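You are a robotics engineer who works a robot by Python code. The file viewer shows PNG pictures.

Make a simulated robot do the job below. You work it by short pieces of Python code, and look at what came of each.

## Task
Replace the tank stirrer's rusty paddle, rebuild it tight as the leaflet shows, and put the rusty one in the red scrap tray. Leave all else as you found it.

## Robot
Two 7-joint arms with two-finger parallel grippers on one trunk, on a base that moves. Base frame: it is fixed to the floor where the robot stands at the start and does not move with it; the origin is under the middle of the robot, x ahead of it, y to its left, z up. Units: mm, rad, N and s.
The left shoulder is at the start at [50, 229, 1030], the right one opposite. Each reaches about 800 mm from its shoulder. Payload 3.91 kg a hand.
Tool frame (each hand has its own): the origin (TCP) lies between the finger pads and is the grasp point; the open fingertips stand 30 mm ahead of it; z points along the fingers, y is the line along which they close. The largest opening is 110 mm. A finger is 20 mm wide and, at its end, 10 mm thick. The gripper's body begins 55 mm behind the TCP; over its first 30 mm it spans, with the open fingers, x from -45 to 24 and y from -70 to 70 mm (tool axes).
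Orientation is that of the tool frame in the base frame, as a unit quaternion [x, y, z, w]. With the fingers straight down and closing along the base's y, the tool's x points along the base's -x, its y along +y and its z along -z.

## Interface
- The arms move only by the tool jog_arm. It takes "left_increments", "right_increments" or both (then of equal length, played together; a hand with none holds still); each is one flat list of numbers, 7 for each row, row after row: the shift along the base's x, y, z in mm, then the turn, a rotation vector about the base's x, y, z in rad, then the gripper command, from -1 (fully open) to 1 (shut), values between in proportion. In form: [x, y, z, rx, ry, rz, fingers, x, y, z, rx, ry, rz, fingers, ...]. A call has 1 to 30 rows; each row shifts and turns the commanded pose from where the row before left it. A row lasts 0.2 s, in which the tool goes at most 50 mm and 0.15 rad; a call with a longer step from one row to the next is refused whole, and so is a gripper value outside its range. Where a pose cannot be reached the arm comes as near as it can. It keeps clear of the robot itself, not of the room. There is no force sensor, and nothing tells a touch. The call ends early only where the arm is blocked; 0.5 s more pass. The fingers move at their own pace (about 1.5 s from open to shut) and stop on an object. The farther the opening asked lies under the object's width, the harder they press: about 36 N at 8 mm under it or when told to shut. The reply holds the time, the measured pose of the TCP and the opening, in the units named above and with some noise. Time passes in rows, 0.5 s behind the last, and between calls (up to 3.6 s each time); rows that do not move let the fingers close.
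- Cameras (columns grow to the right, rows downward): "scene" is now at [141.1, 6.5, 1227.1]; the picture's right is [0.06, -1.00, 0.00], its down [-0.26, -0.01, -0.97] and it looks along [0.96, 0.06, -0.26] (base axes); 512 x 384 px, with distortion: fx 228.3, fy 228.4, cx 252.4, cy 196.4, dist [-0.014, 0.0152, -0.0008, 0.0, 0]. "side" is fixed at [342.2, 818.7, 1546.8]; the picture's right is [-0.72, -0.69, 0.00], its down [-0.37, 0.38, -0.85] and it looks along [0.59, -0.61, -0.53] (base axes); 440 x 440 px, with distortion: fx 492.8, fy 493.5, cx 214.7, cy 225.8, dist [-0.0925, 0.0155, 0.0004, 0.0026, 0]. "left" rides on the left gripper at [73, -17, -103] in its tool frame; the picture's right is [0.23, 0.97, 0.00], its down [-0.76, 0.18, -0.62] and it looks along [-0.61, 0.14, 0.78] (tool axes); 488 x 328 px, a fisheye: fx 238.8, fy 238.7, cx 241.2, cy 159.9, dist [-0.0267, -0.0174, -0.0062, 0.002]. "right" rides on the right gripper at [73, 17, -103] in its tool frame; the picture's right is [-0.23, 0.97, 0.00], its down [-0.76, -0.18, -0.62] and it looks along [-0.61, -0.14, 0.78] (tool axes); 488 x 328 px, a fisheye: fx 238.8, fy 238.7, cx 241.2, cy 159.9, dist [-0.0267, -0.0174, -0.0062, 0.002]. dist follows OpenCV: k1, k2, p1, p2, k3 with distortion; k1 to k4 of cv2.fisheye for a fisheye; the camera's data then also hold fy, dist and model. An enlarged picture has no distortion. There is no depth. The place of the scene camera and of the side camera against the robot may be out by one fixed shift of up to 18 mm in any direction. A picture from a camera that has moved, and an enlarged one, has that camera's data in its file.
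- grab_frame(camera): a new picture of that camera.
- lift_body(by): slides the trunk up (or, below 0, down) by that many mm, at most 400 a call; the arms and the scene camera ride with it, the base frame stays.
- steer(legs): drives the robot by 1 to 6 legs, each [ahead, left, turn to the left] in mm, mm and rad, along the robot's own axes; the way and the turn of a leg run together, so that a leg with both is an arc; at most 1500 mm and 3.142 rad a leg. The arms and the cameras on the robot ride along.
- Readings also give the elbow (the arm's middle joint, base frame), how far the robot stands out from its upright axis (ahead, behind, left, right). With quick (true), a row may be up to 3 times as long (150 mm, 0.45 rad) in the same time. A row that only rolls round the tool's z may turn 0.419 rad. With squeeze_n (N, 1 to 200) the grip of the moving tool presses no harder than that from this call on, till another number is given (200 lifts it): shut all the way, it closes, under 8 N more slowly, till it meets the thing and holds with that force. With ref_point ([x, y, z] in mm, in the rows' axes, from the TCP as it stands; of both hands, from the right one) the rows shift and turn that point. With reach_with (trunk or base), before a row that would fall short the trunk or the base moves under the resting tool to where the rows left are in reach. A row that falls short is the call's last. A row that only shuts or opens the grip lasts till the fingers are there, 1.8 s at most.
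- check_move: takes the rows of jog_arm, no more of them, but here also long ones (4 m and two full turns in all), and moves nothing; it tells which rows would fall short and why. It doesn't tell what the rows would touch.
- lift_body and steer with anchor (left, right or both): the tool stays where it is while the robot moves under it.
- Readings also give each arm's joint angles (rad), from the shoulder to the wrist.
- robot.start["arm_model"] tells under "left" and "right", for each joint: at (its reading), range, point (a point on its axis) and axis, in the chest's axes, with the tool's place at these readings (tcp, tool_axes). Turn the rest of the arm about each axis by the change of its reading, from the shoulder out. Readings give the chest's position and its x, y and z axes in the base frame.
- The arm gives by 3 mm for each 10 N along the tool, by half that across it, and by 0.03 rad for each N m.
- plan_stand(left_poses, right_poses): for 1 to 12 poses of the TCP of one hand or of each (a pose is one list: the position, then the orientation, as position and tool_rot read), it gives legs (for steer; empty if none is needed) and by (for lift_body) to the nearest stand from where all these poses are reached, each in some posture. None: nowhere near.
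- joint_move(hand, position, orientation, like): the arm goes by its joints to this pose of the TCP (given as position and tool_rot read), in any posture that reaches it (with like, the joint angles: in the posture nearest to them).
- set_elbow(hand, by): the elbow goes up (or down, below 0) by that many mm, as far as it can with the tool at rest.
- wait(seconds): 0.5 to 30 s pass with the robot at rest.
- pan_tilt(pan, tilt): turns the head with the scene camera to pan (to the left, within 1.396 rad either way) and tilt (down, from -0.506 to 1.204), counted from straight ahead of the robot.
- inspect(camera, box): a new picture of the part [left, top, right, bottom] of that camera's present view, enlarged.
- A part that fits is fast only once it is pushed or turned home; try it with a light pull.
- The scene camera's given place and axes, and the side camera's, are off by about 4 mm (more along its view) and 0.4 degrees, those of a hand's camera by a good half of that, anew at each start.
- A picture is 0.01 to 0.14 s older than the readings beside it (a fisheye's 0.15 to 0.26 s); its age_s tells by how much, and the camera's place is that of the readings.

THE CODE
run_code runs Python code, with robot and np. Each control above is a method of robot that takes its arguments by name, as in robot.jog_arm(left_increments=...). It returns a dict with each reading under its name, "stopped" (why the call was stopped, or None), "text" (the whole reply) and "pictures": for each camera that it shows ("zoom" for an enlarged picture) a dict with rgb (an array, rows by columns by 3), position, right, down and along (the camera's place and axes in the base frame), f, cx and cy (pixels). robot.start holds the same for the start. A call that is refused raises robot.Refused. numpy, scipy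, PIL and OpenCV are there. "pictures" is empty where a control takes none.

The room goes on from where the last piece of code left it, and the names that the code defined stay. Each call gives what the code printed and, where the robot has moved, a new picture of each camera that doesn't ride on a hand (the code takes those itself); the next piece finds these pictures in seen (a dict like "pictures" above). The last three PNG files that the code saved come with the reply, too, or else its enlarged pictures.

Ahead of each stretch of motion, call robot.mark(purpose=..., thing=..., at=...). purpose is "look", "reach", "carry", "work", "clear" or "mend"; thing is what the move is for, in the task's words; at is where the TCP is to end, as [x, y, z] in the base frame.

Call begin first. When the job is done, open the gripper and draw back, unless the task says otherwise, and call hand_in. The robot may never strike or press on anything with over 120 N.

Request:
begin()

```text
The code runs in /workdir/runs/start0.
time_s: 0.0
left_position: [319.7, 265.9, 1068.5]
left_tool_rot: [0.0, 1.0, -0.001, 0.0]
left_width: 109.7
left_joint angles: [-0.222, 2.194, 0.773, 2.028, -0.812, 1.674, -2.325]
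left_elbow: [104.4, 474.1, 1212.1]
right_position: [352.6, -25.8, 1081.4]
right_tool_rot: [0.0, 1.0, 0.0, 0.0]
right_width: 110.0
right_joint angles: [1.934, 0.281, -1.189, 1.681, -1.134, 1.981, -1.581]
right_elbow: [331.0, -298.9, 1144.6]
trunk travel left (down, up): [-250.0, 253.0]
robot x, y, heading: [-0.8, -0.4, 0.003]
stands out: [405.0, 295.0, 546.0, 361.0]
chest position: [0.8, -0.6, 1029.5]
chest axes: [[1.0, 0.0, 0.0], [0.0, 1.0, 0.0], [0.0, 0.0, 1.0]]
head pan, tilt: [0.058, 0.262]
at 0 s; pictures: scene, side
```

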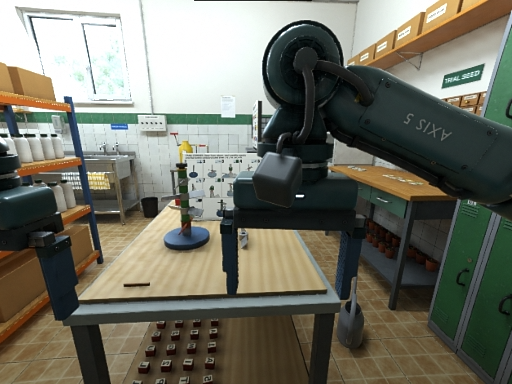

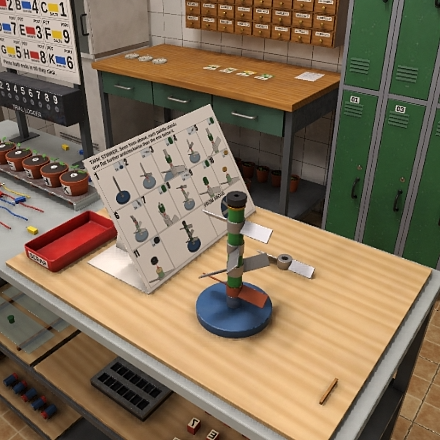

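```python
from PIL import Image
import json
def save(p,name): Image.fromarray(np.asarray(p['rgb']).astype('uint8')).save(name)
print(robot.start.keys())
print(robot.start['arm_model'])
r=robot.inspect(camera='side',box=[85,95,265,295]); save(r['pictures']['zoom'],'a.png'); print(r['text']); print(r['pictures']['zoom']['rgb'].shape)
r=robot.inspect(camera='side',box=[180,180,330,340]); save(r['pictures']['zoom'],'b.png')
r=robot.inspect(camera='scene',box=[150,130,280,260]); save(r['pictures']['zoom'],'c.png')
```

```text
dict_keys(['stopped', 'text', 'time_s', 'left_position', 'left_tool_rot', 'left_width', 'left_joint angles', 'left_elbow', 'right_position', 'right_tool_rot', 'right_width', 'right_joint angles', 'right_elbow', 'trunk travel left (down, up)', 'robot x, y, heading', 'stands out', 'chest position', 'chest axes', 'head pan, tilt', 'pictures', 'arm_model'])
{'left': {'at': [-0.22235, 2.19301, 0.77301, 2.02877, -0.81088, 1.67429, -2.32495], 'range': [[-1.15192, 2.96706], [-0.40143, 2.56563], [-2.56563, 2.56563], [0.03491, 2.51327], [-2.86234, 2.86234], [-2.00713, 2.00713], [-3.00197, 3.00197]], 'point': [[50.0, 164.6, 0.0], [50.0, 229.0, 0.0], [62.0, 304.6, 52.9], [106.3, 472.8, 184.2], [181.3, 414.2, 207.8], [320.4, 266.4, 228.9], [320.4, 266.4, 173.9]], 'axis': [[0.0, -1.0, 0.0], [0.9754, 0.0, -0.2205], [-0.1285, -0.8126, -0.5685], [0.5529, 0.4172, -0.7213], [-0.6816, 0.7244, -0.1035], [0.7283, 0.6852, -0.0004], [0.0002, 0.0004, 1.0]], 'slides': [False, False, False, False, False, False, False], 'tcp': [320.3, 266.3, 38.9], 'tool_axes': [[-1.0, -0.0008, 0.0002], [-0.0008, 1.0, -0.0004], [-0.0002, -0.0004, -1.0]]}, 'right': {'at': [1.934, 0.28187, -1.18874, 1.68058, -1.13429, 1.98182, -1.58057], 'range': [[-1.15192, 2.96706], [-0.40143, 2.56563], [-2.56563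, 2.56563], [0.03491, 2.51327], [-2.86234, 2.86234], [-2.00713, 2.00713], [-3.00197, 3.00197]], 'point': [[50.0, -164.6, 0.0], [50.0, -229.0, 0.0], [133.5, -254.9, 31.7], [330.5, -297.4, 114.6], [349.5, -213.0, 160.8], [351.5, -26.1, 242.4], [351.5, -26.0, 187.4]], 'axis': [[0.0, -1.0, 0.0], [0.3553, 0.0, -0.9348], [0.8979, -0.2782, 0.3413], [-0.4266, -0.3581, 0.8305], [0.0098, 0.9164, 0.4002], [-0.9999, 0.0107, -0.0001], [0.0001, 0.0007, -1.0]], 'slides': [False, False, False, False, False, False, False], 'tcp': [351.5, -25.9, 52.4], 'tool_axes': [[-1.0, 0.0009, -0.0001], [0.0009, 1.0, 0.0007], [0.0001, 0.0007, -1.0]]}}
2.17 times; it has an f, cx and cy of its own
(440, 440, 3)
at 0 s; pictures: a.png, b.png, c.png
```

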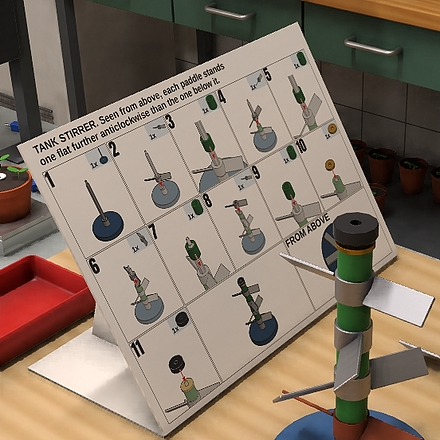

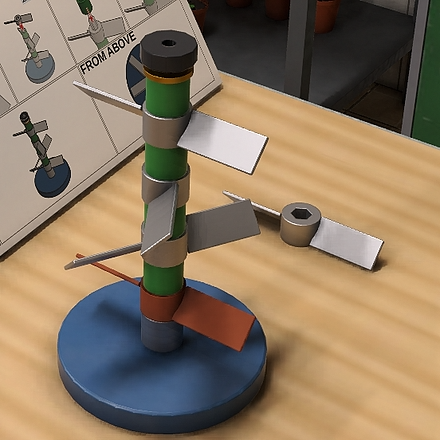

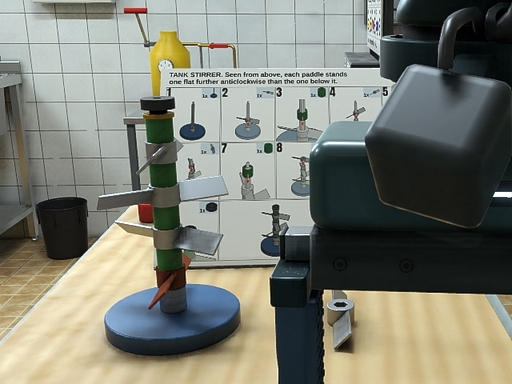

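```python
def zoom(cam,box,name=None,scale=2):
    r=robot.inspect(camera=cam,box=[int(b) for b in box]); p=r['pictures']['zoom']
    if name:
        im=Image.fromarray(np.asarray(p['rgb']).astype('uint8'))
        im=im.resize((im.width*scale,im.height*scale),Image.LANCZOS); im.save(name)
    return p
p=zoom('side',[90,130,165,205+10],'a.png')
p=zoom('side',[155,105,235,185],'b.png')
p=zoom('side',[110,195,200,290],'c.png')
print({k:v for k,v in p.items() if k!='rgb'})
```

```text
{'position': array([ 342.2,  818.7, 1546.8]), 'right': array([-0.7214, -0.6926,  0.    ]), 'down': array([-0.367 ,  0.3822, -0.8481]), 'along': array([ 0.5874, -0.6118, -0.5298]), 'f': 2271.8, 'cx': 496.9, 'cy': 142.3, 'age_s': 0.041}
at 0 s; pictures: a.png, b.png, c.png
```

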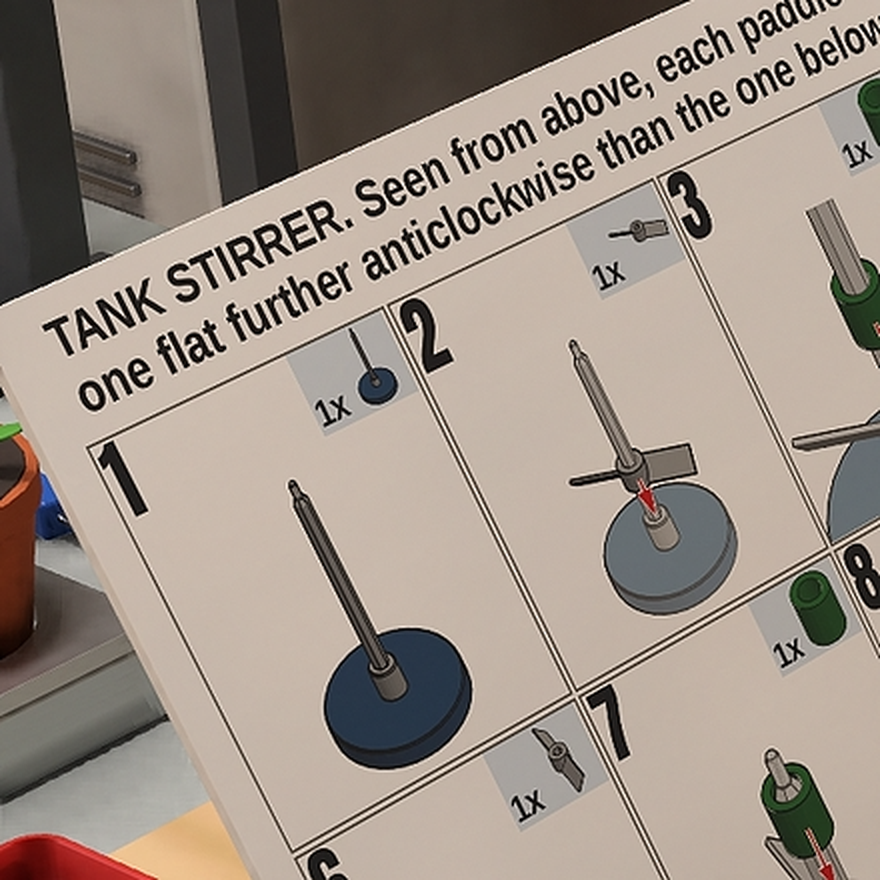

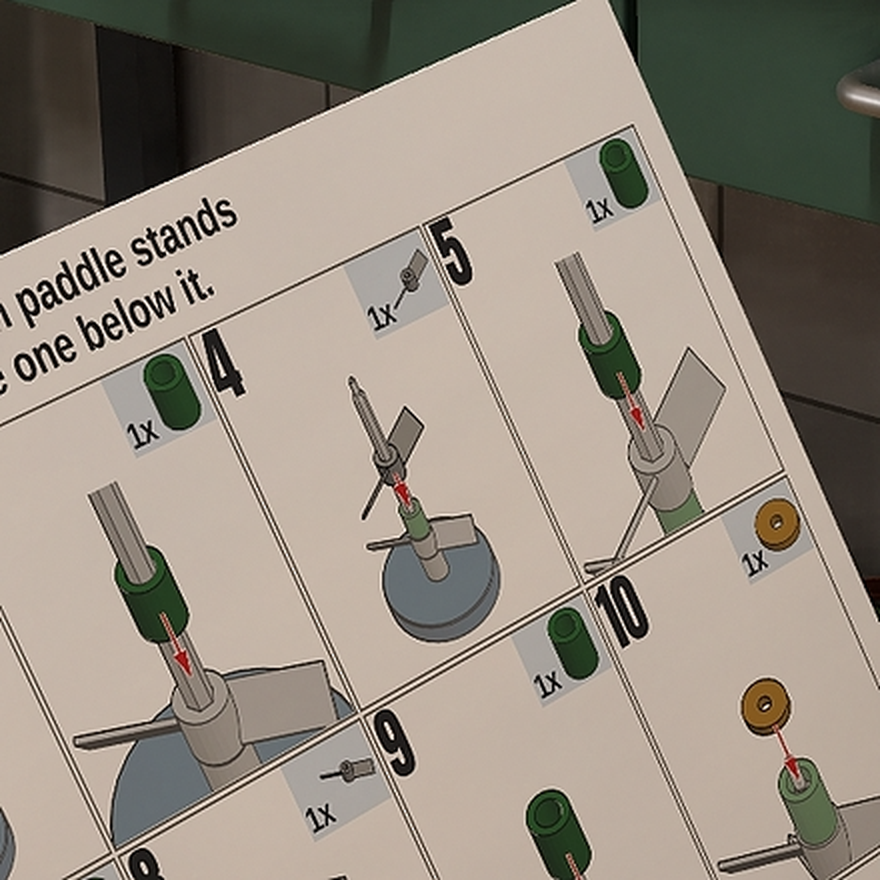

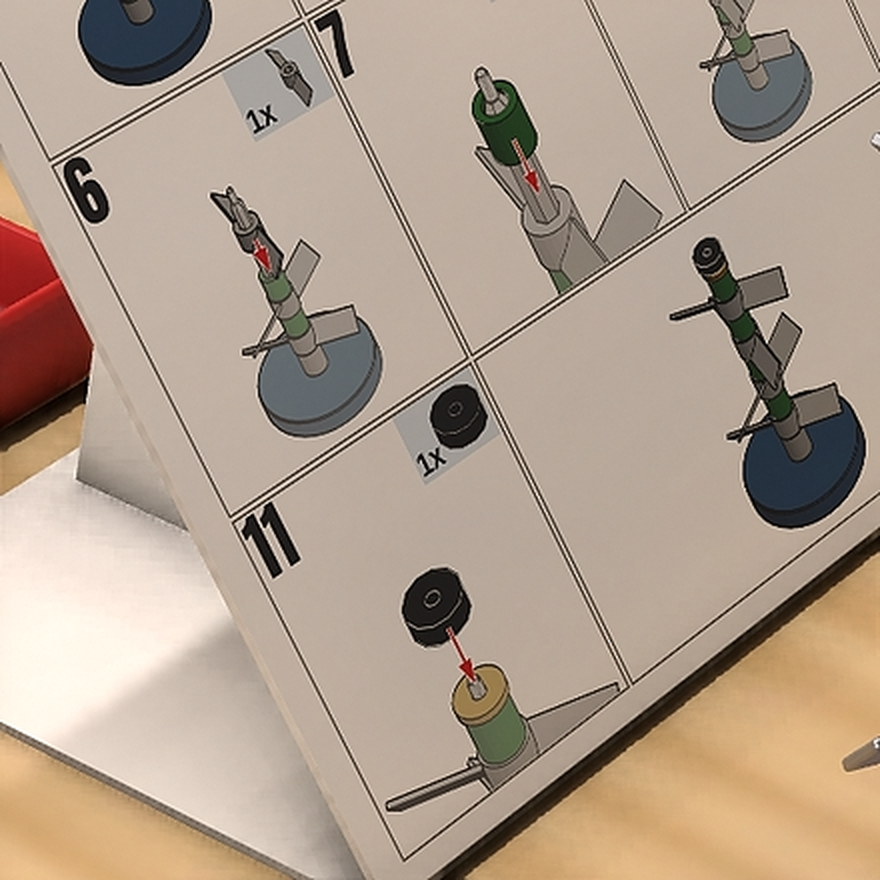

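```python
p=zoom('side',[170,150,250,230],'a.png')
p=zoom('side',[195,180,280,265],'b.png')
p=zoom('side',[195,250,280,335],'c.png')
```

```text
at 0 s; pictures: a.png, b.png, c.png
```

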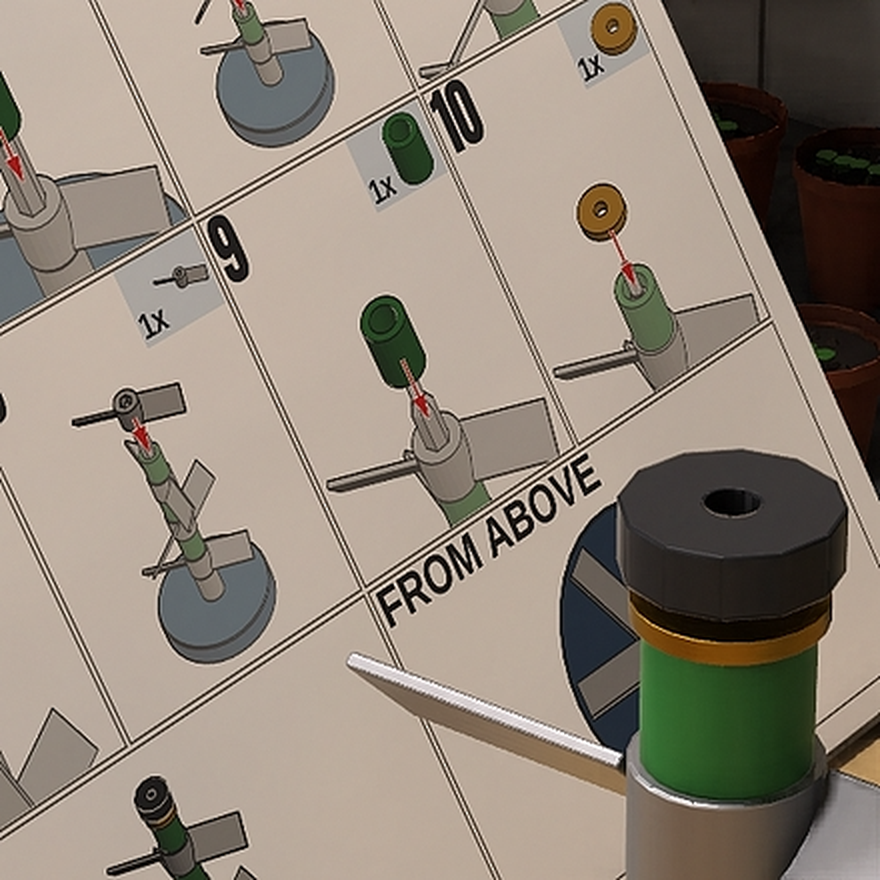

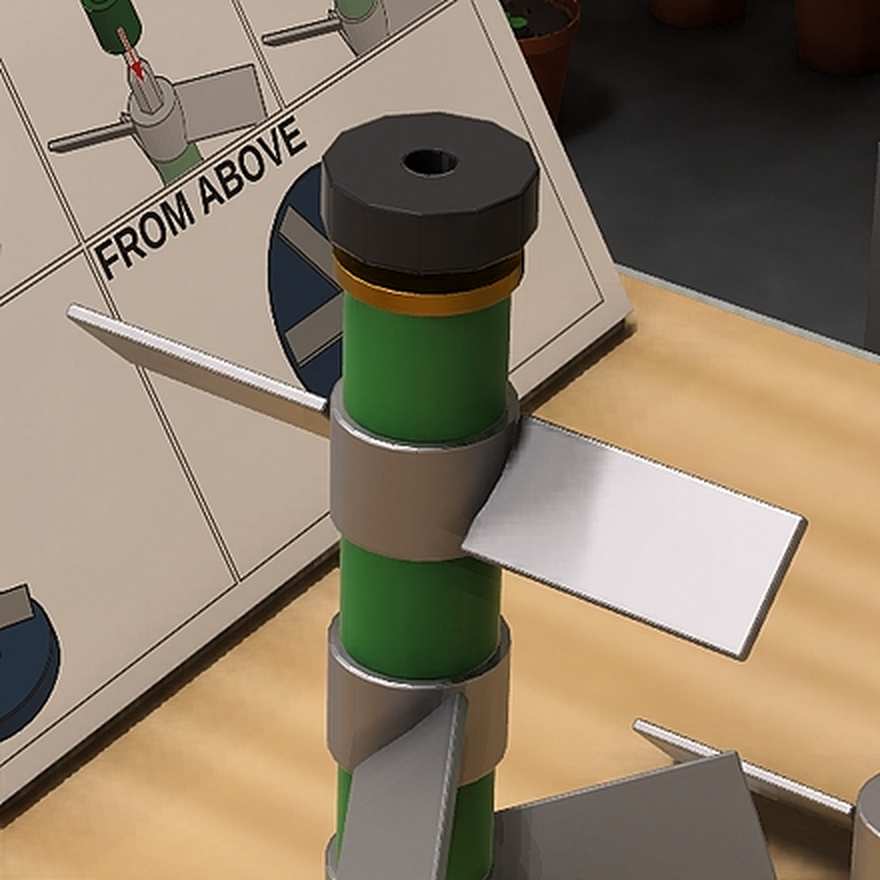

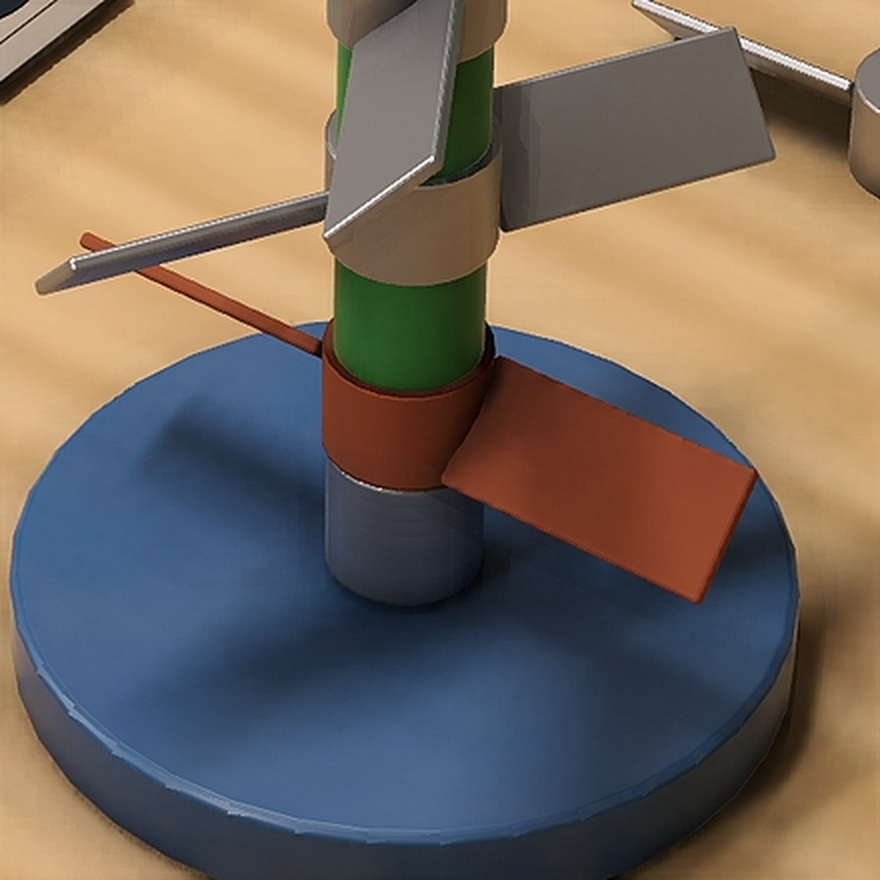

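```python
Z={}
Z['s1']=zoom('scene',[150,155,230,215],'a.png')
Z['s2']=zoom('scene',[150,200,230,260],'b.png')
Z['s3']=zoom('scene',[50,190,350,340],'c.png')
for k in Z: print({a:b for a,b in Z[k].items() if a!='rgb'}, Z[k]['rgb'].shape)
print({a:b for a,b in robot.start['pictures']['scene'].items() if a!='rgb'})
print({a:b for a,b in robot.start['pictures']['side'].items() if a!='rgb'})
```

```text
{'position': array([ 141.1,    6.5, 1227.1]), 'right': array([ 0.0579, -0.9983,  0.    ]), 'down': array([-0.2589, -0.015 , -0.9658]), 'along': array([ 0.9642,  0.0559, -0.2594]), 'f': 1456.2, 'cx': 654.8, 'cy': 264.6, 'age_s': 0.028} (384, 512, 3)
{'position': array([ 141.1,    6.5, 1227.1]), 'right': array([ 0.0579, -0.9983,  0.    ]), 'down': array([-0.2589, -0.015 , -0.9658]), 'along': array([ 0.9642,  0.0559, -0.2594]), 'f': 1454.7, 'cx': 654.6, 'cy': -23.0, 'age_s': 0.028} (384, 512, 3)
{'position': array([ 141.1,    6.5, 1227.1]), 'right': array([ 0.0579, -0.9983,  0.    ]), 'down': array([-0.2589, -0.015 , -0.9658]), 'along': array([ 0.9642,  0.0559, -0.2594]), 'f': 388.7, 'cx': 345.0, 'cy': 74.6, 'age_s': 0.028} (384, 512, 3)
{'position': array([ 141.1,    6.5, 1227.1]), 'right': array([ 0.0579, -0.9983,  0.    ]), 'down': array([-0.2589, -0.015 , -0.9658]), 'along': array([ 0.9642,  0.0559, -0.2594]), 'f': 228.3, 'cx': 252.4, 'cy': 196.4, 'fy': 228.4, 'dist': array([-0.014 ,  0.0152, -0.0008,  0.    ,  0.    ]), 'model': 'radial', 'age_s': 0.028}
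{'position': array([ 342.2,  818.7, 1546.8]), 'right': array([-0.7214, -0.6926,  0.    ]), 'down': array([-0.367 ,  0.3822, -0.8481]), 'along': array([ 0.5874, -0.6118, -0.5298]), 'f': 492.8, 'cx': 214.7, 'cy': 225.8, 'fy': 493.5, 'dist': array([-0.0925,  0.0155,  0.0004,  0.0026,  0.    ]), 'model': 'radial', 'age_s': 0.041}
at 0 s; pictures: a.png, b.png, c.png
```

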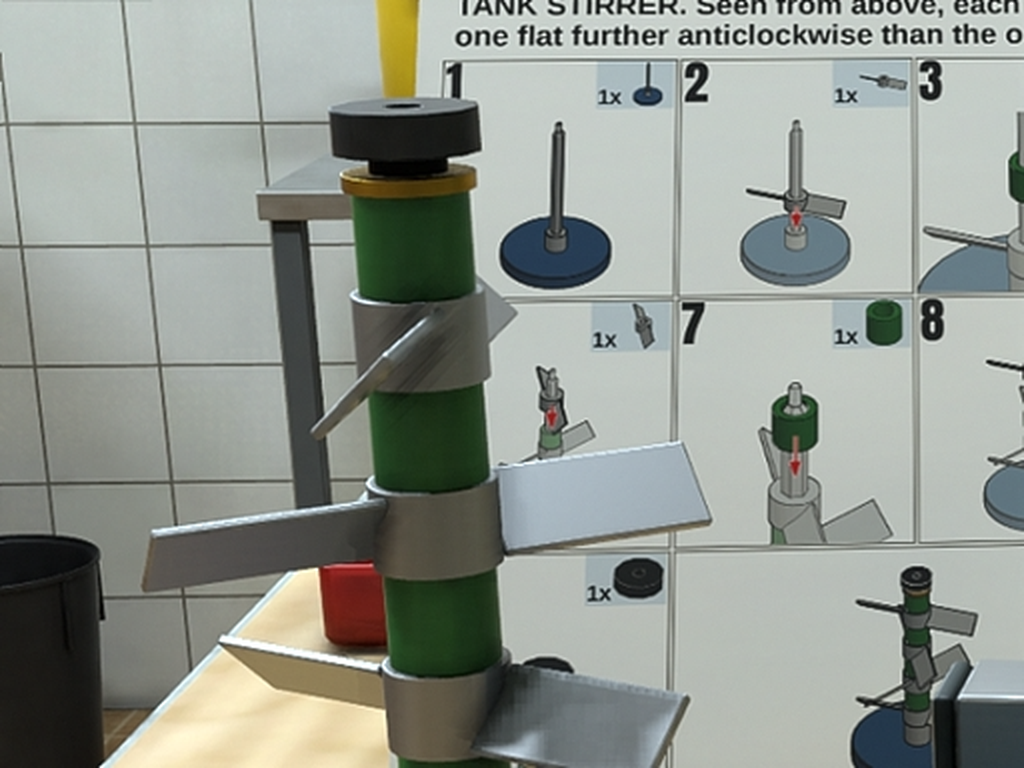

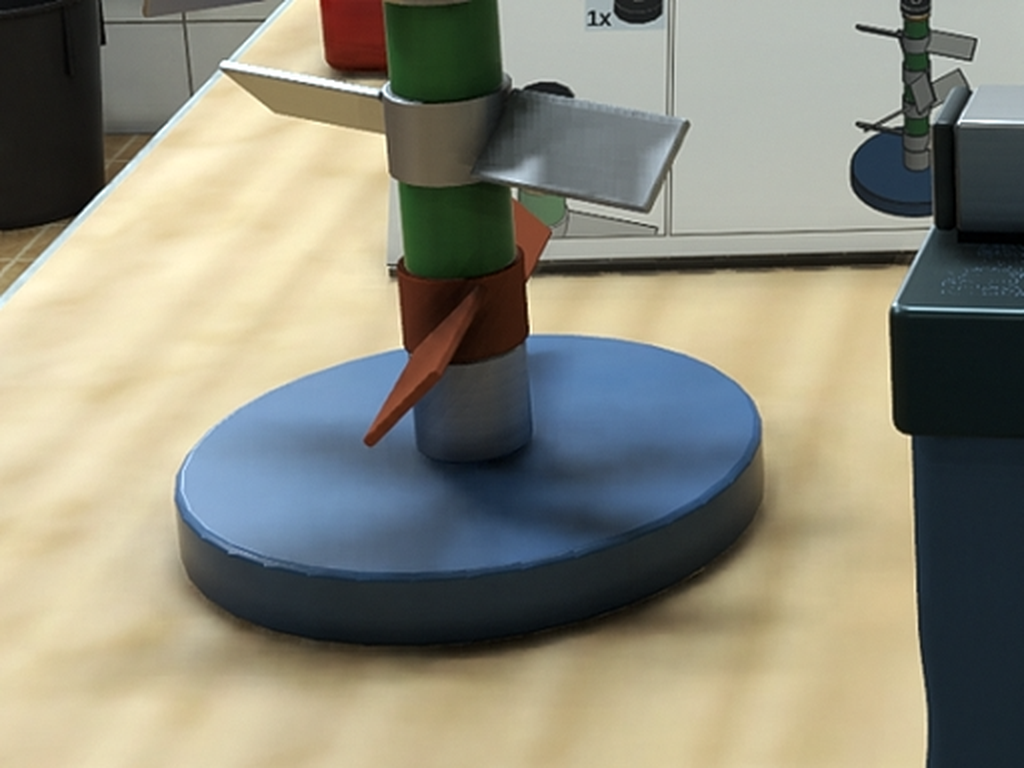

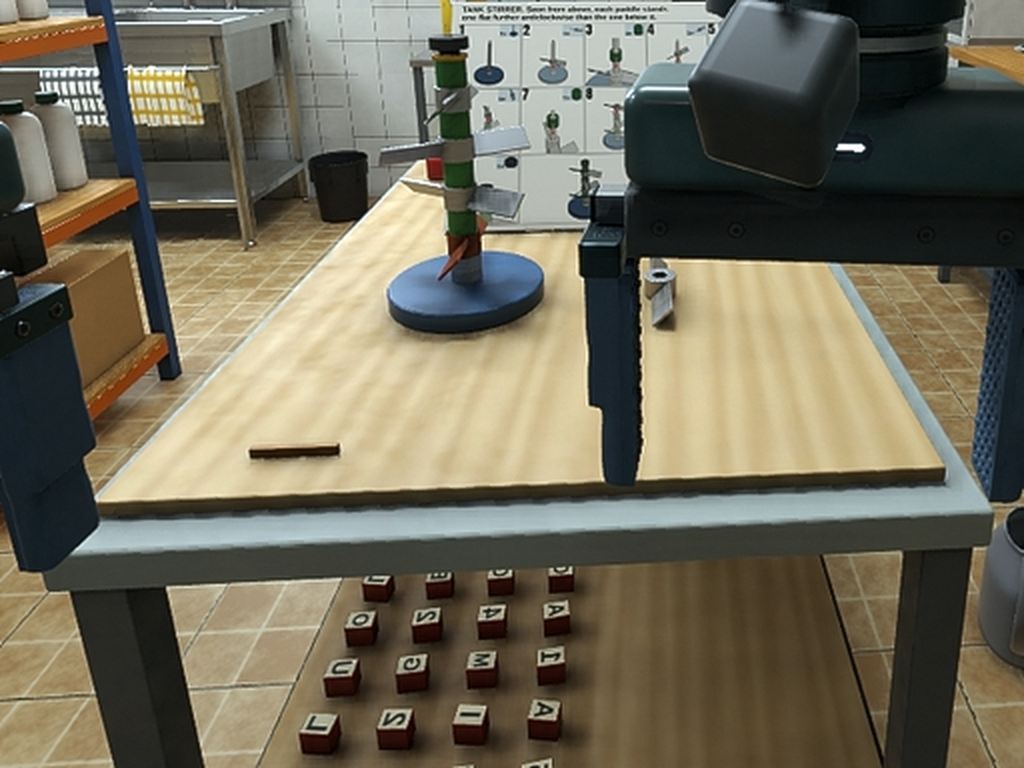

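```python
import cv2
from scipy.spatial.transform import Rotation as R
from scipy.optimize import least_squares
np.set_printoptions(precision=2,suppress=True,linewidth=150)
def cam_R(p): 
    M=np.array([p['right'],p['down'],p['along']],float).T
    U,S,Vt=np.linalg.svd(M); return U@Vt
def ray(p,u,v):
    K=np.array([[p['f'],0,p['cx']],[0,p.get('fy',p['f']),p['cy']],[0,0,1.]])
    pt=np.array([[[u,v]]],float)
    if 'dist' in p:
        if 'fish' in str(p.get('model')): n=cv2.fisheye.undistortPoints(pt,K,np.array(p['dist'],float)[:4])[0,0]
        else: n=cv2.undistortPoints(pt,K,np.array(p['dist'],float))[0,0]
    else: n=np.array([(u-p['cx'])/p['f'],(v-p['cy'])/p['f']])
    d=cam_R(p)@np.array([n[0],n[1],1.]); return np.array(p['position'],float),d/np.linalg.norm(d)
def proj(p,X):
    X=np.atleast_2d(np.array(X,float)); c=(X-np.array(p['position']))@cam_R(p)
    K=np.array([[p['f'],0,p['cx']],[0,p.get('fy',p['f']),p['cy']],[0,0,1.]])
    if 'dist' in p:
        if 'fish' in str(p.get('model')): o=cv2.fisheye.projectPoints(c[None],np.zeros(3),np.zeros(3),K,np.array(p['dist'],float)[:4])[0][0]
        else: o=cv2.projectPoints(c,np.zeros(3),np.zeros(3),K,np.array(p['dist'],float))[0][:,0]
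        return o
    return np.c_[c[:,0]/c[:,2]*p['f']+p['cx'],c[:,1]/c[:,2]*p['f']+p['cy']]
def tri(*rays):
    A=np.zeros((3,3));b=np.zeros(3)
    for o,d in rays:
        M=np.eye(3)-np.outer(d,d);A+=M;b+=M@o
    X=np.linalg.solve(A,b)
    return X,[round(float(np.linalg.norm(np.cross(X-o,d))),1) for o,d in rays]
def onz(r,z):
    o,d=r; return o+d*(z-o[2])/d[2]
def r2(p,u,v,s=2): return ray(p,(u+.5)/s-.5,(v+.5)/s-.5)
Z['d1']=zoom('side',[195,180,280,265])
Z['d2']=zoom('side',[195,250,280,335])
Z['d3']=zoom('side',[180,180,330,340])
print('nut top',tri(r2(Z['s1'],404,104),r2(Z['d1'],431,161)))
print('p4 tip near low',tri(r2(Z['s1'],317,436),r2(Z['d1'],742,657)))
print('p4 tip near high',tri(r2(Z['s1'],388,358),r2(Z['d1'],804,519)))
print('p1 tip near low',tri(r2(Z['s2'],370,442),r2(Z['d2'],698,600)))
print('p1 tip near high',tri(r2(Z['s2'],436,376),r2(Z['d2'],755,472)))
print('spare hole',tri(r2(Z['s3'],660,274),r2(Z['d3'],301,213,1)))
sc=robot.start['pictures']['scene']; sd=robot.start['pictures']['side']
print('corner right',tri(r2(Z['s3'],945,466),ray(sd,432,269)))
print('stick',tri(r2(Z['s3'],250,449),ray(sd,322,402)),tri(r2(Z['s3'],339,446),ray(sd,336,379)))
Z['d4']=zoom('side',[0,180,160,330],'a.png')
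Z['d5']=zoom('side',[260,235,330,305],'b.png')
Z['d6']=zoom('side',[240,240,440,440],'c.png')
```

```text
nut top (array([ 825.19,  262.15, 1146.16]), [1.4, 1.4])
p4 tip near low (array([ 755.43,  261.8 , 1080.8 ]), [1.0, 1.0])
p4 tip near high (array([ 757.36,  244.89, 1098.49]), [1.3, 1.3])
p1 tip near low (array([754.61, 262.43, 940.16]), [0.5, 0.5])
p1 tip near high (array([756.34, 245.5 , 957.27]), [0.3, 0.3])
spare hole (array([840.67,  76.66, 913.23]), [0.6, 0.6])
corner right (array([ 590.95, -135.88,  894.48]), [1.5, 1.5])
stick (array([574.28, 329.61, 895.57]), [2.5, 2.5]) (array([583.68, 272.65, 893.99]), [2.0, 2.0])
at 0 s; pictures: a.png, b.png, c.png
```

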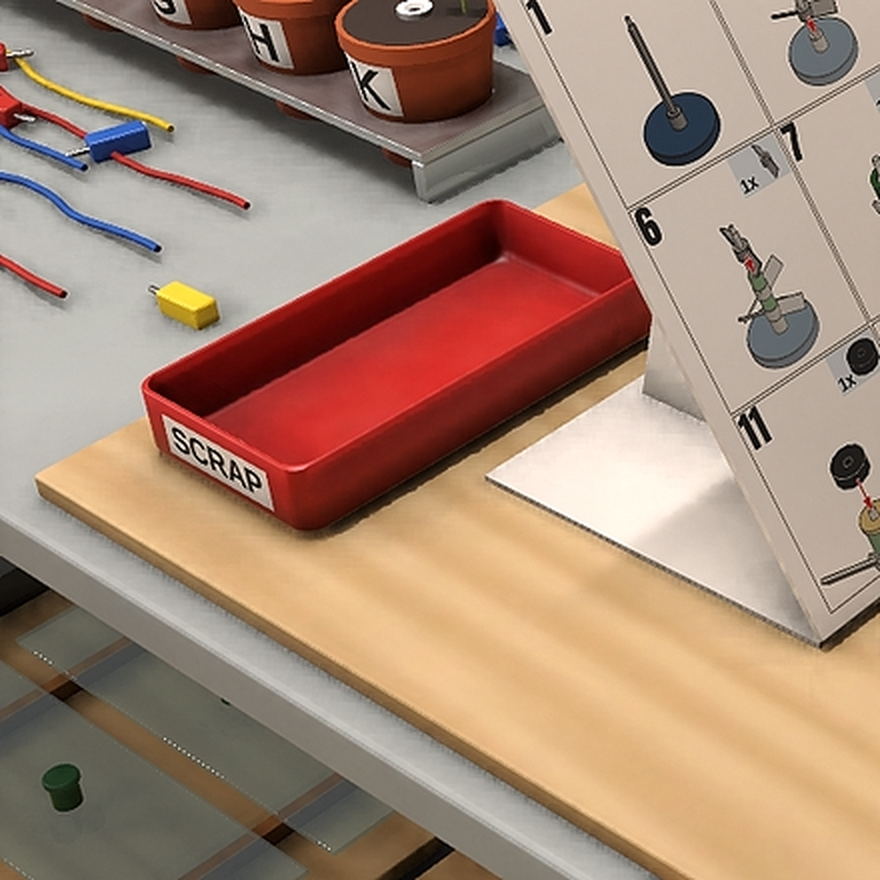

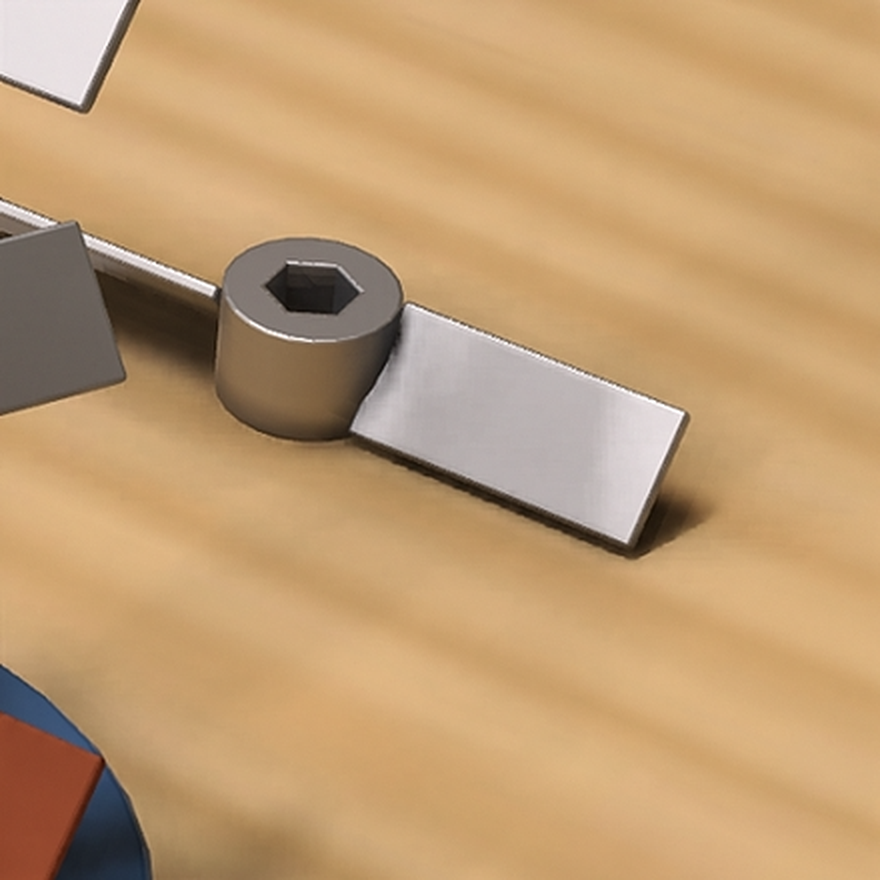

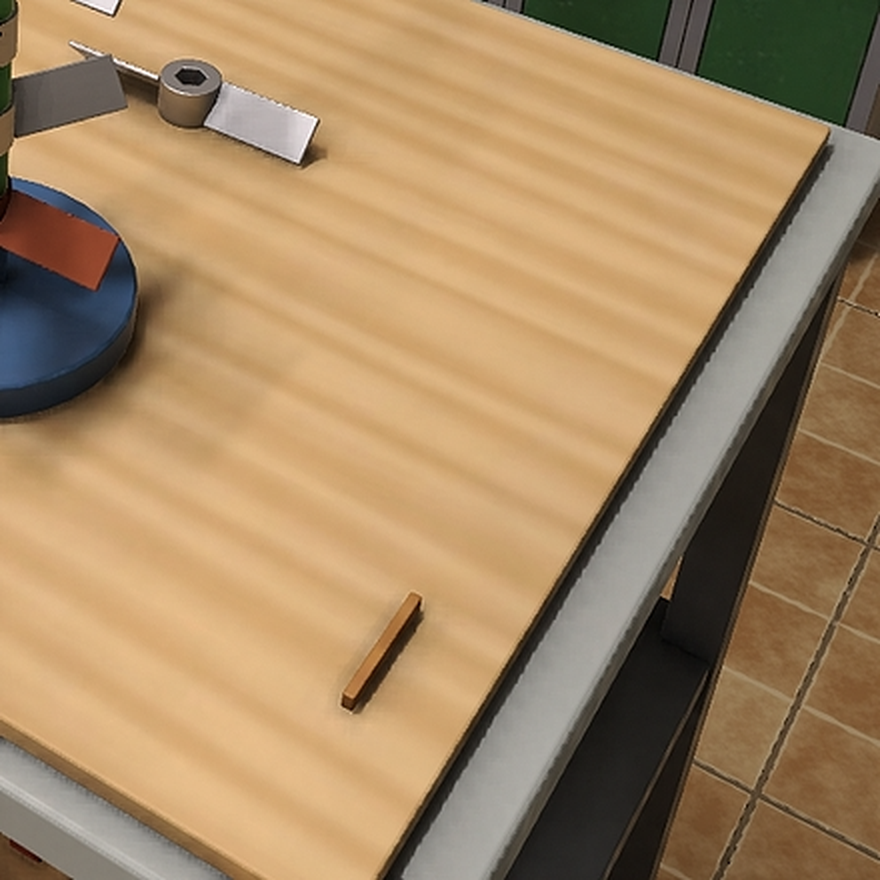

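```python
zt=890
print('board near-left',onz(r2(Z['s3'],98,501),zt),'near-right',onz(r2(Z['s3'],945,466),zt),onz(r2(Z['d6'],830,130),zt))
print('board far-left',onz(r2(Z['d4'],36,479),zt))
print('table near-left',onz(r2(Z['s3'],40,565),zt-12),'near-right',onz(r2(Z['s3'],993,510),zt-12))
for n,(u,v) in dict(A=(143,383),B=(298,470),C=(497,199)).items(): print('tray rim',n,onz(r2(Z['d4'],u,v),zt+35))
print('tray bottom B',onz(r2(Z['d4'],305,530),zt))
print('leaflet foot',onz(r2(Z['d4'],486,478),zt),onz(r2(Z['d4'],820,645),zt), onz(r2(Z['d1'],632,320),zt))
print('leaflet top left',tri(ray(sd,93.5,159),r2(Z['s3'],451,2)))
print('leaflet top right', onz(ray(sd,210,104),1135))
print('spare tip',onz(r2(Z['d5'],632,548),zt+2),onz(r2(Z['d5'],688,413),zt+21), 'hole', onz(r2(Z['d5'],313,287),zt+23))
# base disc
for u,v in [(10,590),(798,590),(400,838),(400,322)]: print(onz(r2(Z['d2'],u,v),zt+16))
```

```text
board near-left [530.16 398.94 890.  ] near-right [ 594.71 -136.66  890.  ] [ 592.28 -141.92  890.  ]
board far-left [1306.99  506.05  890.  ]
table near-left [491.15 404.21 878.  ] near-right [ 569.07 -161.15  878.  ]
tray rim A [1288.31  459.67  925.  ]
tray rim B [1185.53  447.02  925.  ]
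tray rim C [1311.7   268.45  925.  ]
tray bottom B [1193.55  446.01  890.  ]
leaflet foot [1170.62  374.13  890.  ] [984.54 346.41 890.  ] [1043.14  -69.25  890.  ]
leaflet top left (array([1105.38,  359.77, 1156.6 ]), [3.3, 3.3])
leaflet top right [1226.47  -84.14 1135.  ]
spare tip [771.8   74.76 892.  ] [773.81  58.45 911.  ] hole [841.14  75.62 913.  ]
[872.59 319.29 906.  ]
[765.48 216.45 906.  ]
[775.62 317.27 906.  ]
[873.63 208.29 906.  ]
at 0 s; pictures: none, as the robot has not moved
```

```python
def grab(cam,name=None,scale=2):
    r=robot.grab_frame(camera=cam); p=r['pictures'][cam]
    if name:
        im=Image.fromarray(np.asarray(p['rgb']).astype('uint8'))
        im=im.resize((im.width*scale,im.height*scale),Image.LANCZOS); im.save(name)
    return p
pl=grab('left','a.png'); pr=grab('right','b.png')
print({a:b for a,b in pl.items() if a!='rgb'})
zoom('scene',[230,130,400,300],'c.png')
```

```text
{'position': array([ 247. ,  249.4, 1170.4]), 'right': array([-0.23,  0.97,  0.  ]), 'down': array([0.76, 0.18, 0.62]), 'along': array([ 0.61,  0.14, -0.78]), 'f': 238.8, 'cx': 241.2, 'cy': 159.9, 'fy': 238.7, 'dist': array([-0.03, -0.02, -0.01,  0.  ]), 'model': 'fisheye', 'age_s': 0.255}
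at 0 s; pictures: a.png, b.png, c.png
```

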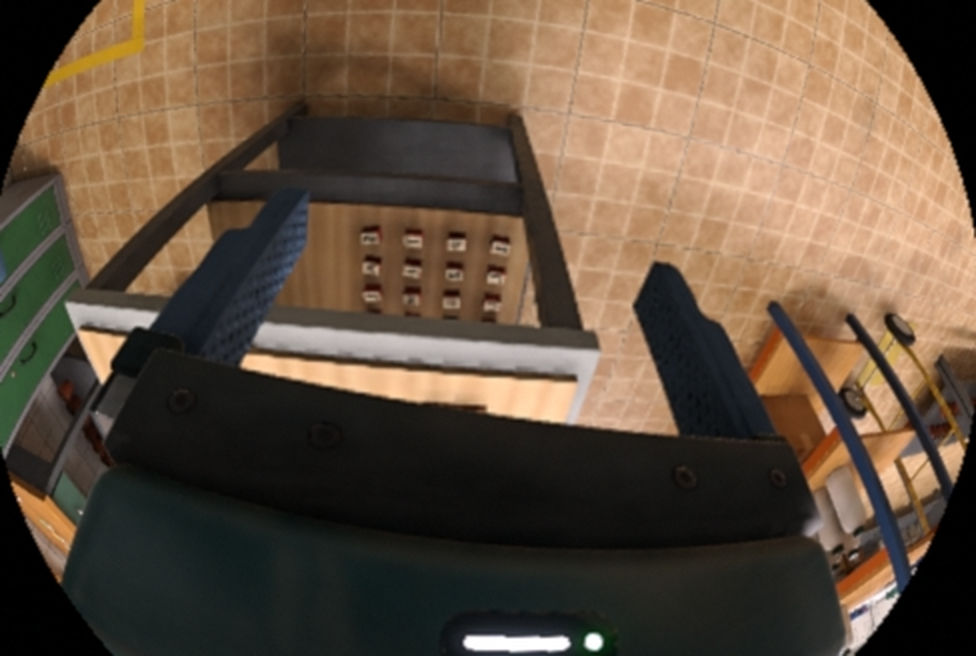

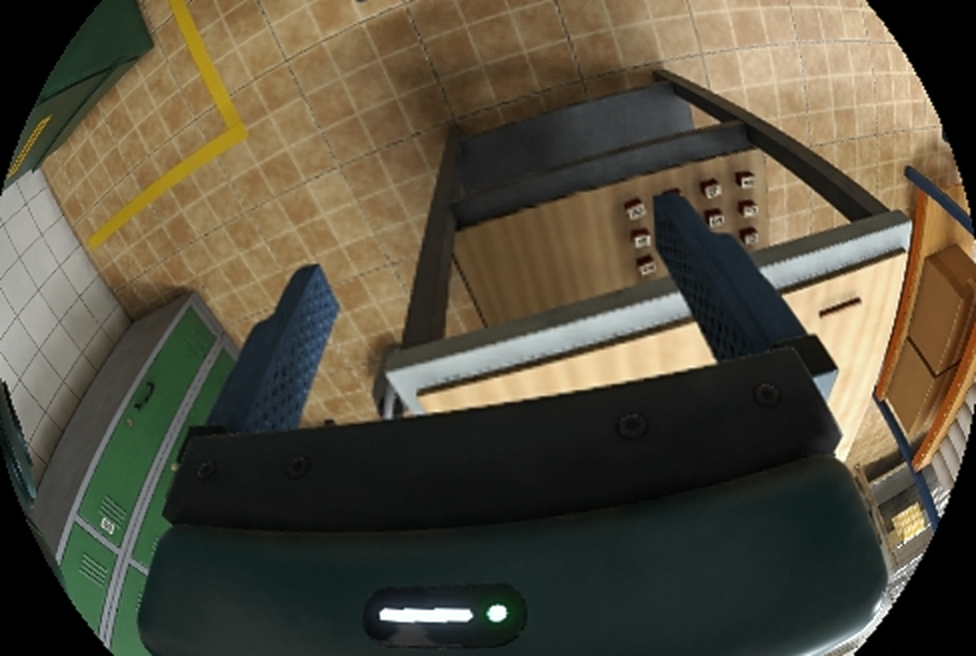

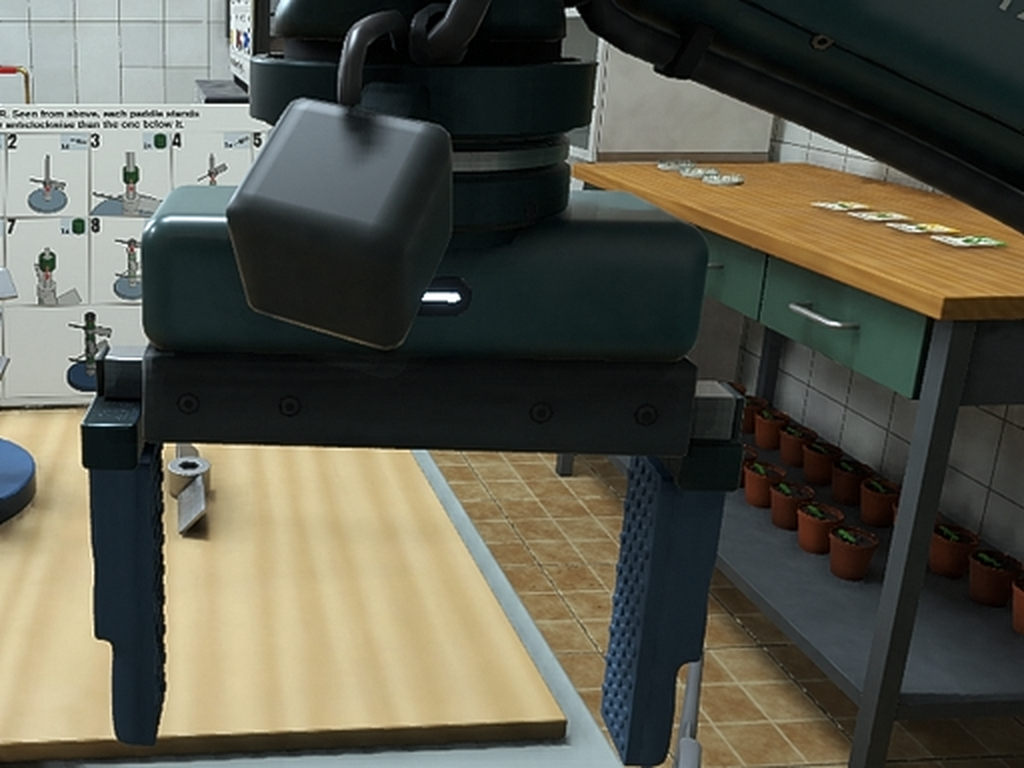

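```python
robot.mark(purpose='look',thing='floor between the base and the table',at=[320,266,1068])
r=robot.pan_tilt(pan=0.25,tilt=1.05)
print(r['text'])
```

```text
time_s: 1.5
left_position: [319.7, 266.0, 1068.5]
left_tool_rot: [0.0, 1.0, -0.001, 0.0]
left_width: 109.7
left_joint angles: [-0.222, 2.194, 0.773, 2.028, -0.812, 1.674, -2.325]
left_elbow: [104.4, 474.1, 1212.1]
right_position: [352.6, -25.8, 1081.4]
right_tool_rot: [0.001, 1.0, 0.0, 0.0]
right_width: 110.0
right_joint angles: [1.934, 0.283, -1.189, 1.681, -1.134, 1.981, -1.581]
right_elbow: [331.0, -298.9, 1144.6]
trunk travel left (down, up): [-250.0, 253.0]
robot x, y, heading: [-0.8, -0.4, 0.003]
stands out: [405.0, 295.0, 546.0, 361.0]
chest position: [0.8, -0.6, 1029.5]
chest axes: [[1.0, 0.0, 0.0], [0.0, 1.0, 0.0], [0.0, 0.0, 1.0]]
head pan, tilt: [0.25, 1.051]
at 2 s; pictures: scene, side
```

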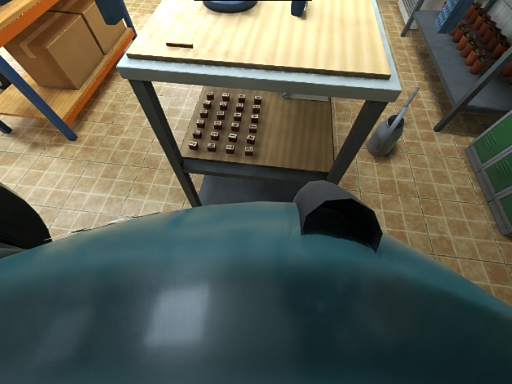

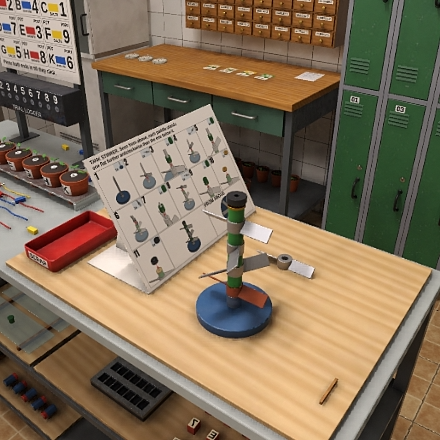

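```python
for u in [120,180,240,300,360]:
    print(u,onz(ray(pr,u,0),0),onz(ray(pl,u,0),0), onz(ray(pr,u,0),250))
print(seen['scene']['position'])
p=seen['scene']
print('corners',onz(ray(p,127,56),890),onz(ray(p,391,75),890),onz(ray(p,116,66),878),onz(ray(p,402,91),878))
zoom('right',[130,0,250,60],'a.png')
AM=robot.start['arm_model']
def fk(h,q):
    m=AM[h]; Rm=np.eye(3); t=np.zeros(3); pts=[]
    for i in range(7):
        a=np.array(m['axis'][i]);a=a/np.linalg.norm(a);pt=np.array(m['point'][i])
        pts.append(Rm@pt+t)
        Ri=R.from_rotvec(a*(q[i]-m['at'][i])).as_matrix()
        t=Rm@(pt-Ri@pt)+t; Rm=Rm@Ri
    return Rm@np.array(m['tcp'])+t, Rm@np.array(m['tool_axes']).T, np.array(pts)
for h in ['left','right']:
    P,M,pts=fk(h,np.zeros(7)); print(h,P,'\n',M,'\n',pts)
```

```text
120 [  44.94 -584.97    0.  ] [ 292.44 -366.32    0.  ] [  94.5  -463.27  250.  ]
180 [ 184.65 -283.57    0.  ] [283.95 -37.55   0.  ] [ 204.71 -225.53  250.  ]
240 [268.84 -10.08   0.  ] [238.51 241.84   0.  ] [271.12  -9.81 250.  ]
300 [315.53 271.66   0.  ] [156.26 511.89   0.  ] [307.94 212.42 250.  ]
360 [325.08 601.45   0.  ] [ 20.12 807.98   0.  ] [315.47 472.56 250.  ]
[ 102.9   18.7 1148.9]
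corners [500.27 381.07 890.  ] [ 565.56 -132.78  890.  ] [480.58 401.09 878.  ] [ 540.65 -157.41  878.  ]
left [  50.07  228.98 -800.13] 
 [[-1. -0.  0.]
 [-0.  1.  0.]
 [-0.  0. -1.]] 
 [[  50.    164.6     0.  ]
 [  50.    229.      0.  ]
 [  50.04  229.02  -93.05]
 [  70.01  229.06 -310.06]
 [  50.07  229.06 -406.07]
 [  50.11  229.04 -610.13]
 [  50.12  229.02 -665.13]]
right [  50.   -229.12 -799.95] 
 [[-1. -0.  0.]
 [-0.  1. -0.]
 [-0. -0. -1.]] 
 [[  50.   -164.6     0.  ]
 [  50.   -229.      0.  ]
 [  49.97 -229.03  -92.99]
 [  70.03 -229.06 -309.99]
 [  50.04 -229.1  -406.  ]
 [  50.07 -229.11 -609.95]
 [  50.01 -229.12 -664.95]]
at 2 s; pictures: a.png
```

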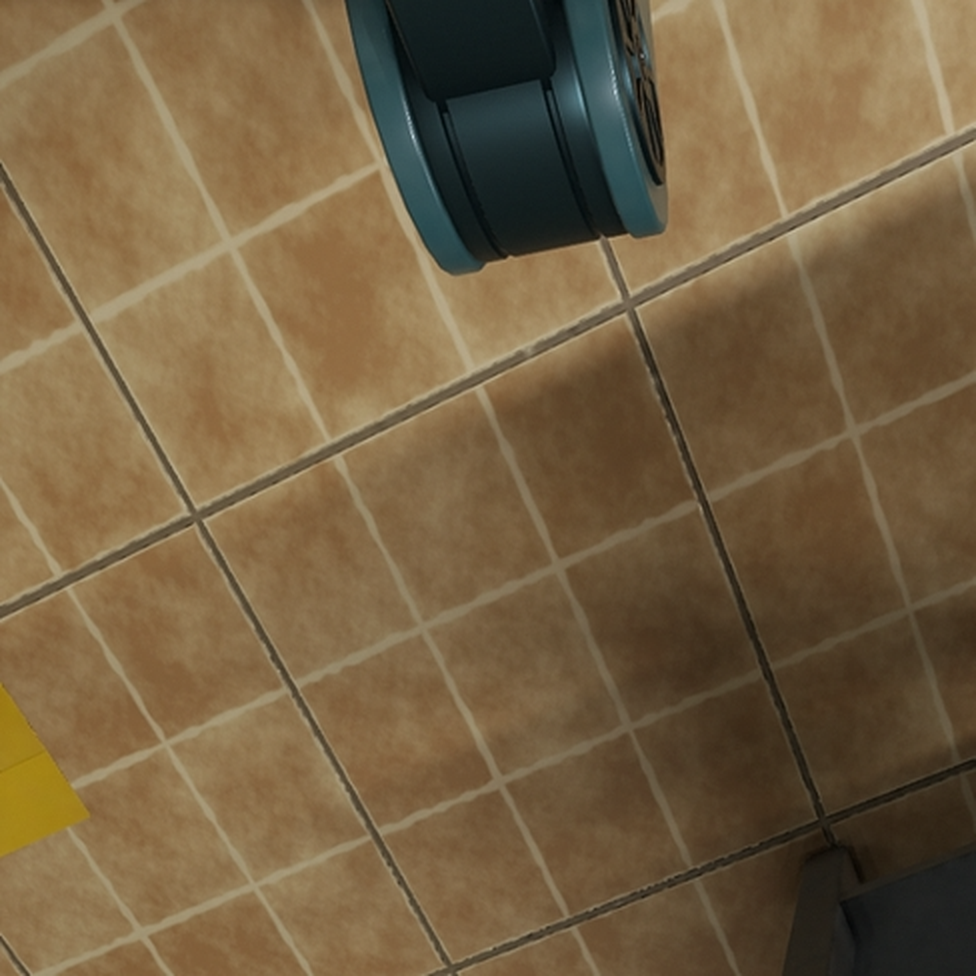

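```python
Z['w']=zoom('right',[130,0,250,60])
for z in [60,80,100]: print(onz(r2(Z['w'],455,274),z),onz(r2(Z['w'],660,235),z))
Z['e1']=zoom('scene',[105,0,225,90],'a.png')
Z['e2']=zoom('scene',[330,30,430,105],'b.png')
Z['w2']=zoom('right',[150,0,400,10],'c.png')
print({a:b for a,b in Z['e1'].items() if a!='rgb'})
```

```text
[ 194.31 -270.35   60.  ] [ 205.4  -143.85   60.  ]
[ 195.82 -265.69   80.  ] [ 206.72 -141.45   80.  ]
[ 197.34 -261.04  100.  ] [ 208.04 -139.04  100.  ]
{'position': array([ 102.9,   18.7, 1148.9]), 'right': array([ 0.25, -0.97,  0.  ]), 'down': array([-0.84, -0.21, -0.5 ]), 'along': array([ 0.48,  0.12, -0.87]), 'f': 971.4, 'cx': 628.5, 'cy': 834.7, 'age_s': 0.029}
at 2 s; pictures: a.png, b.png, c.png
```

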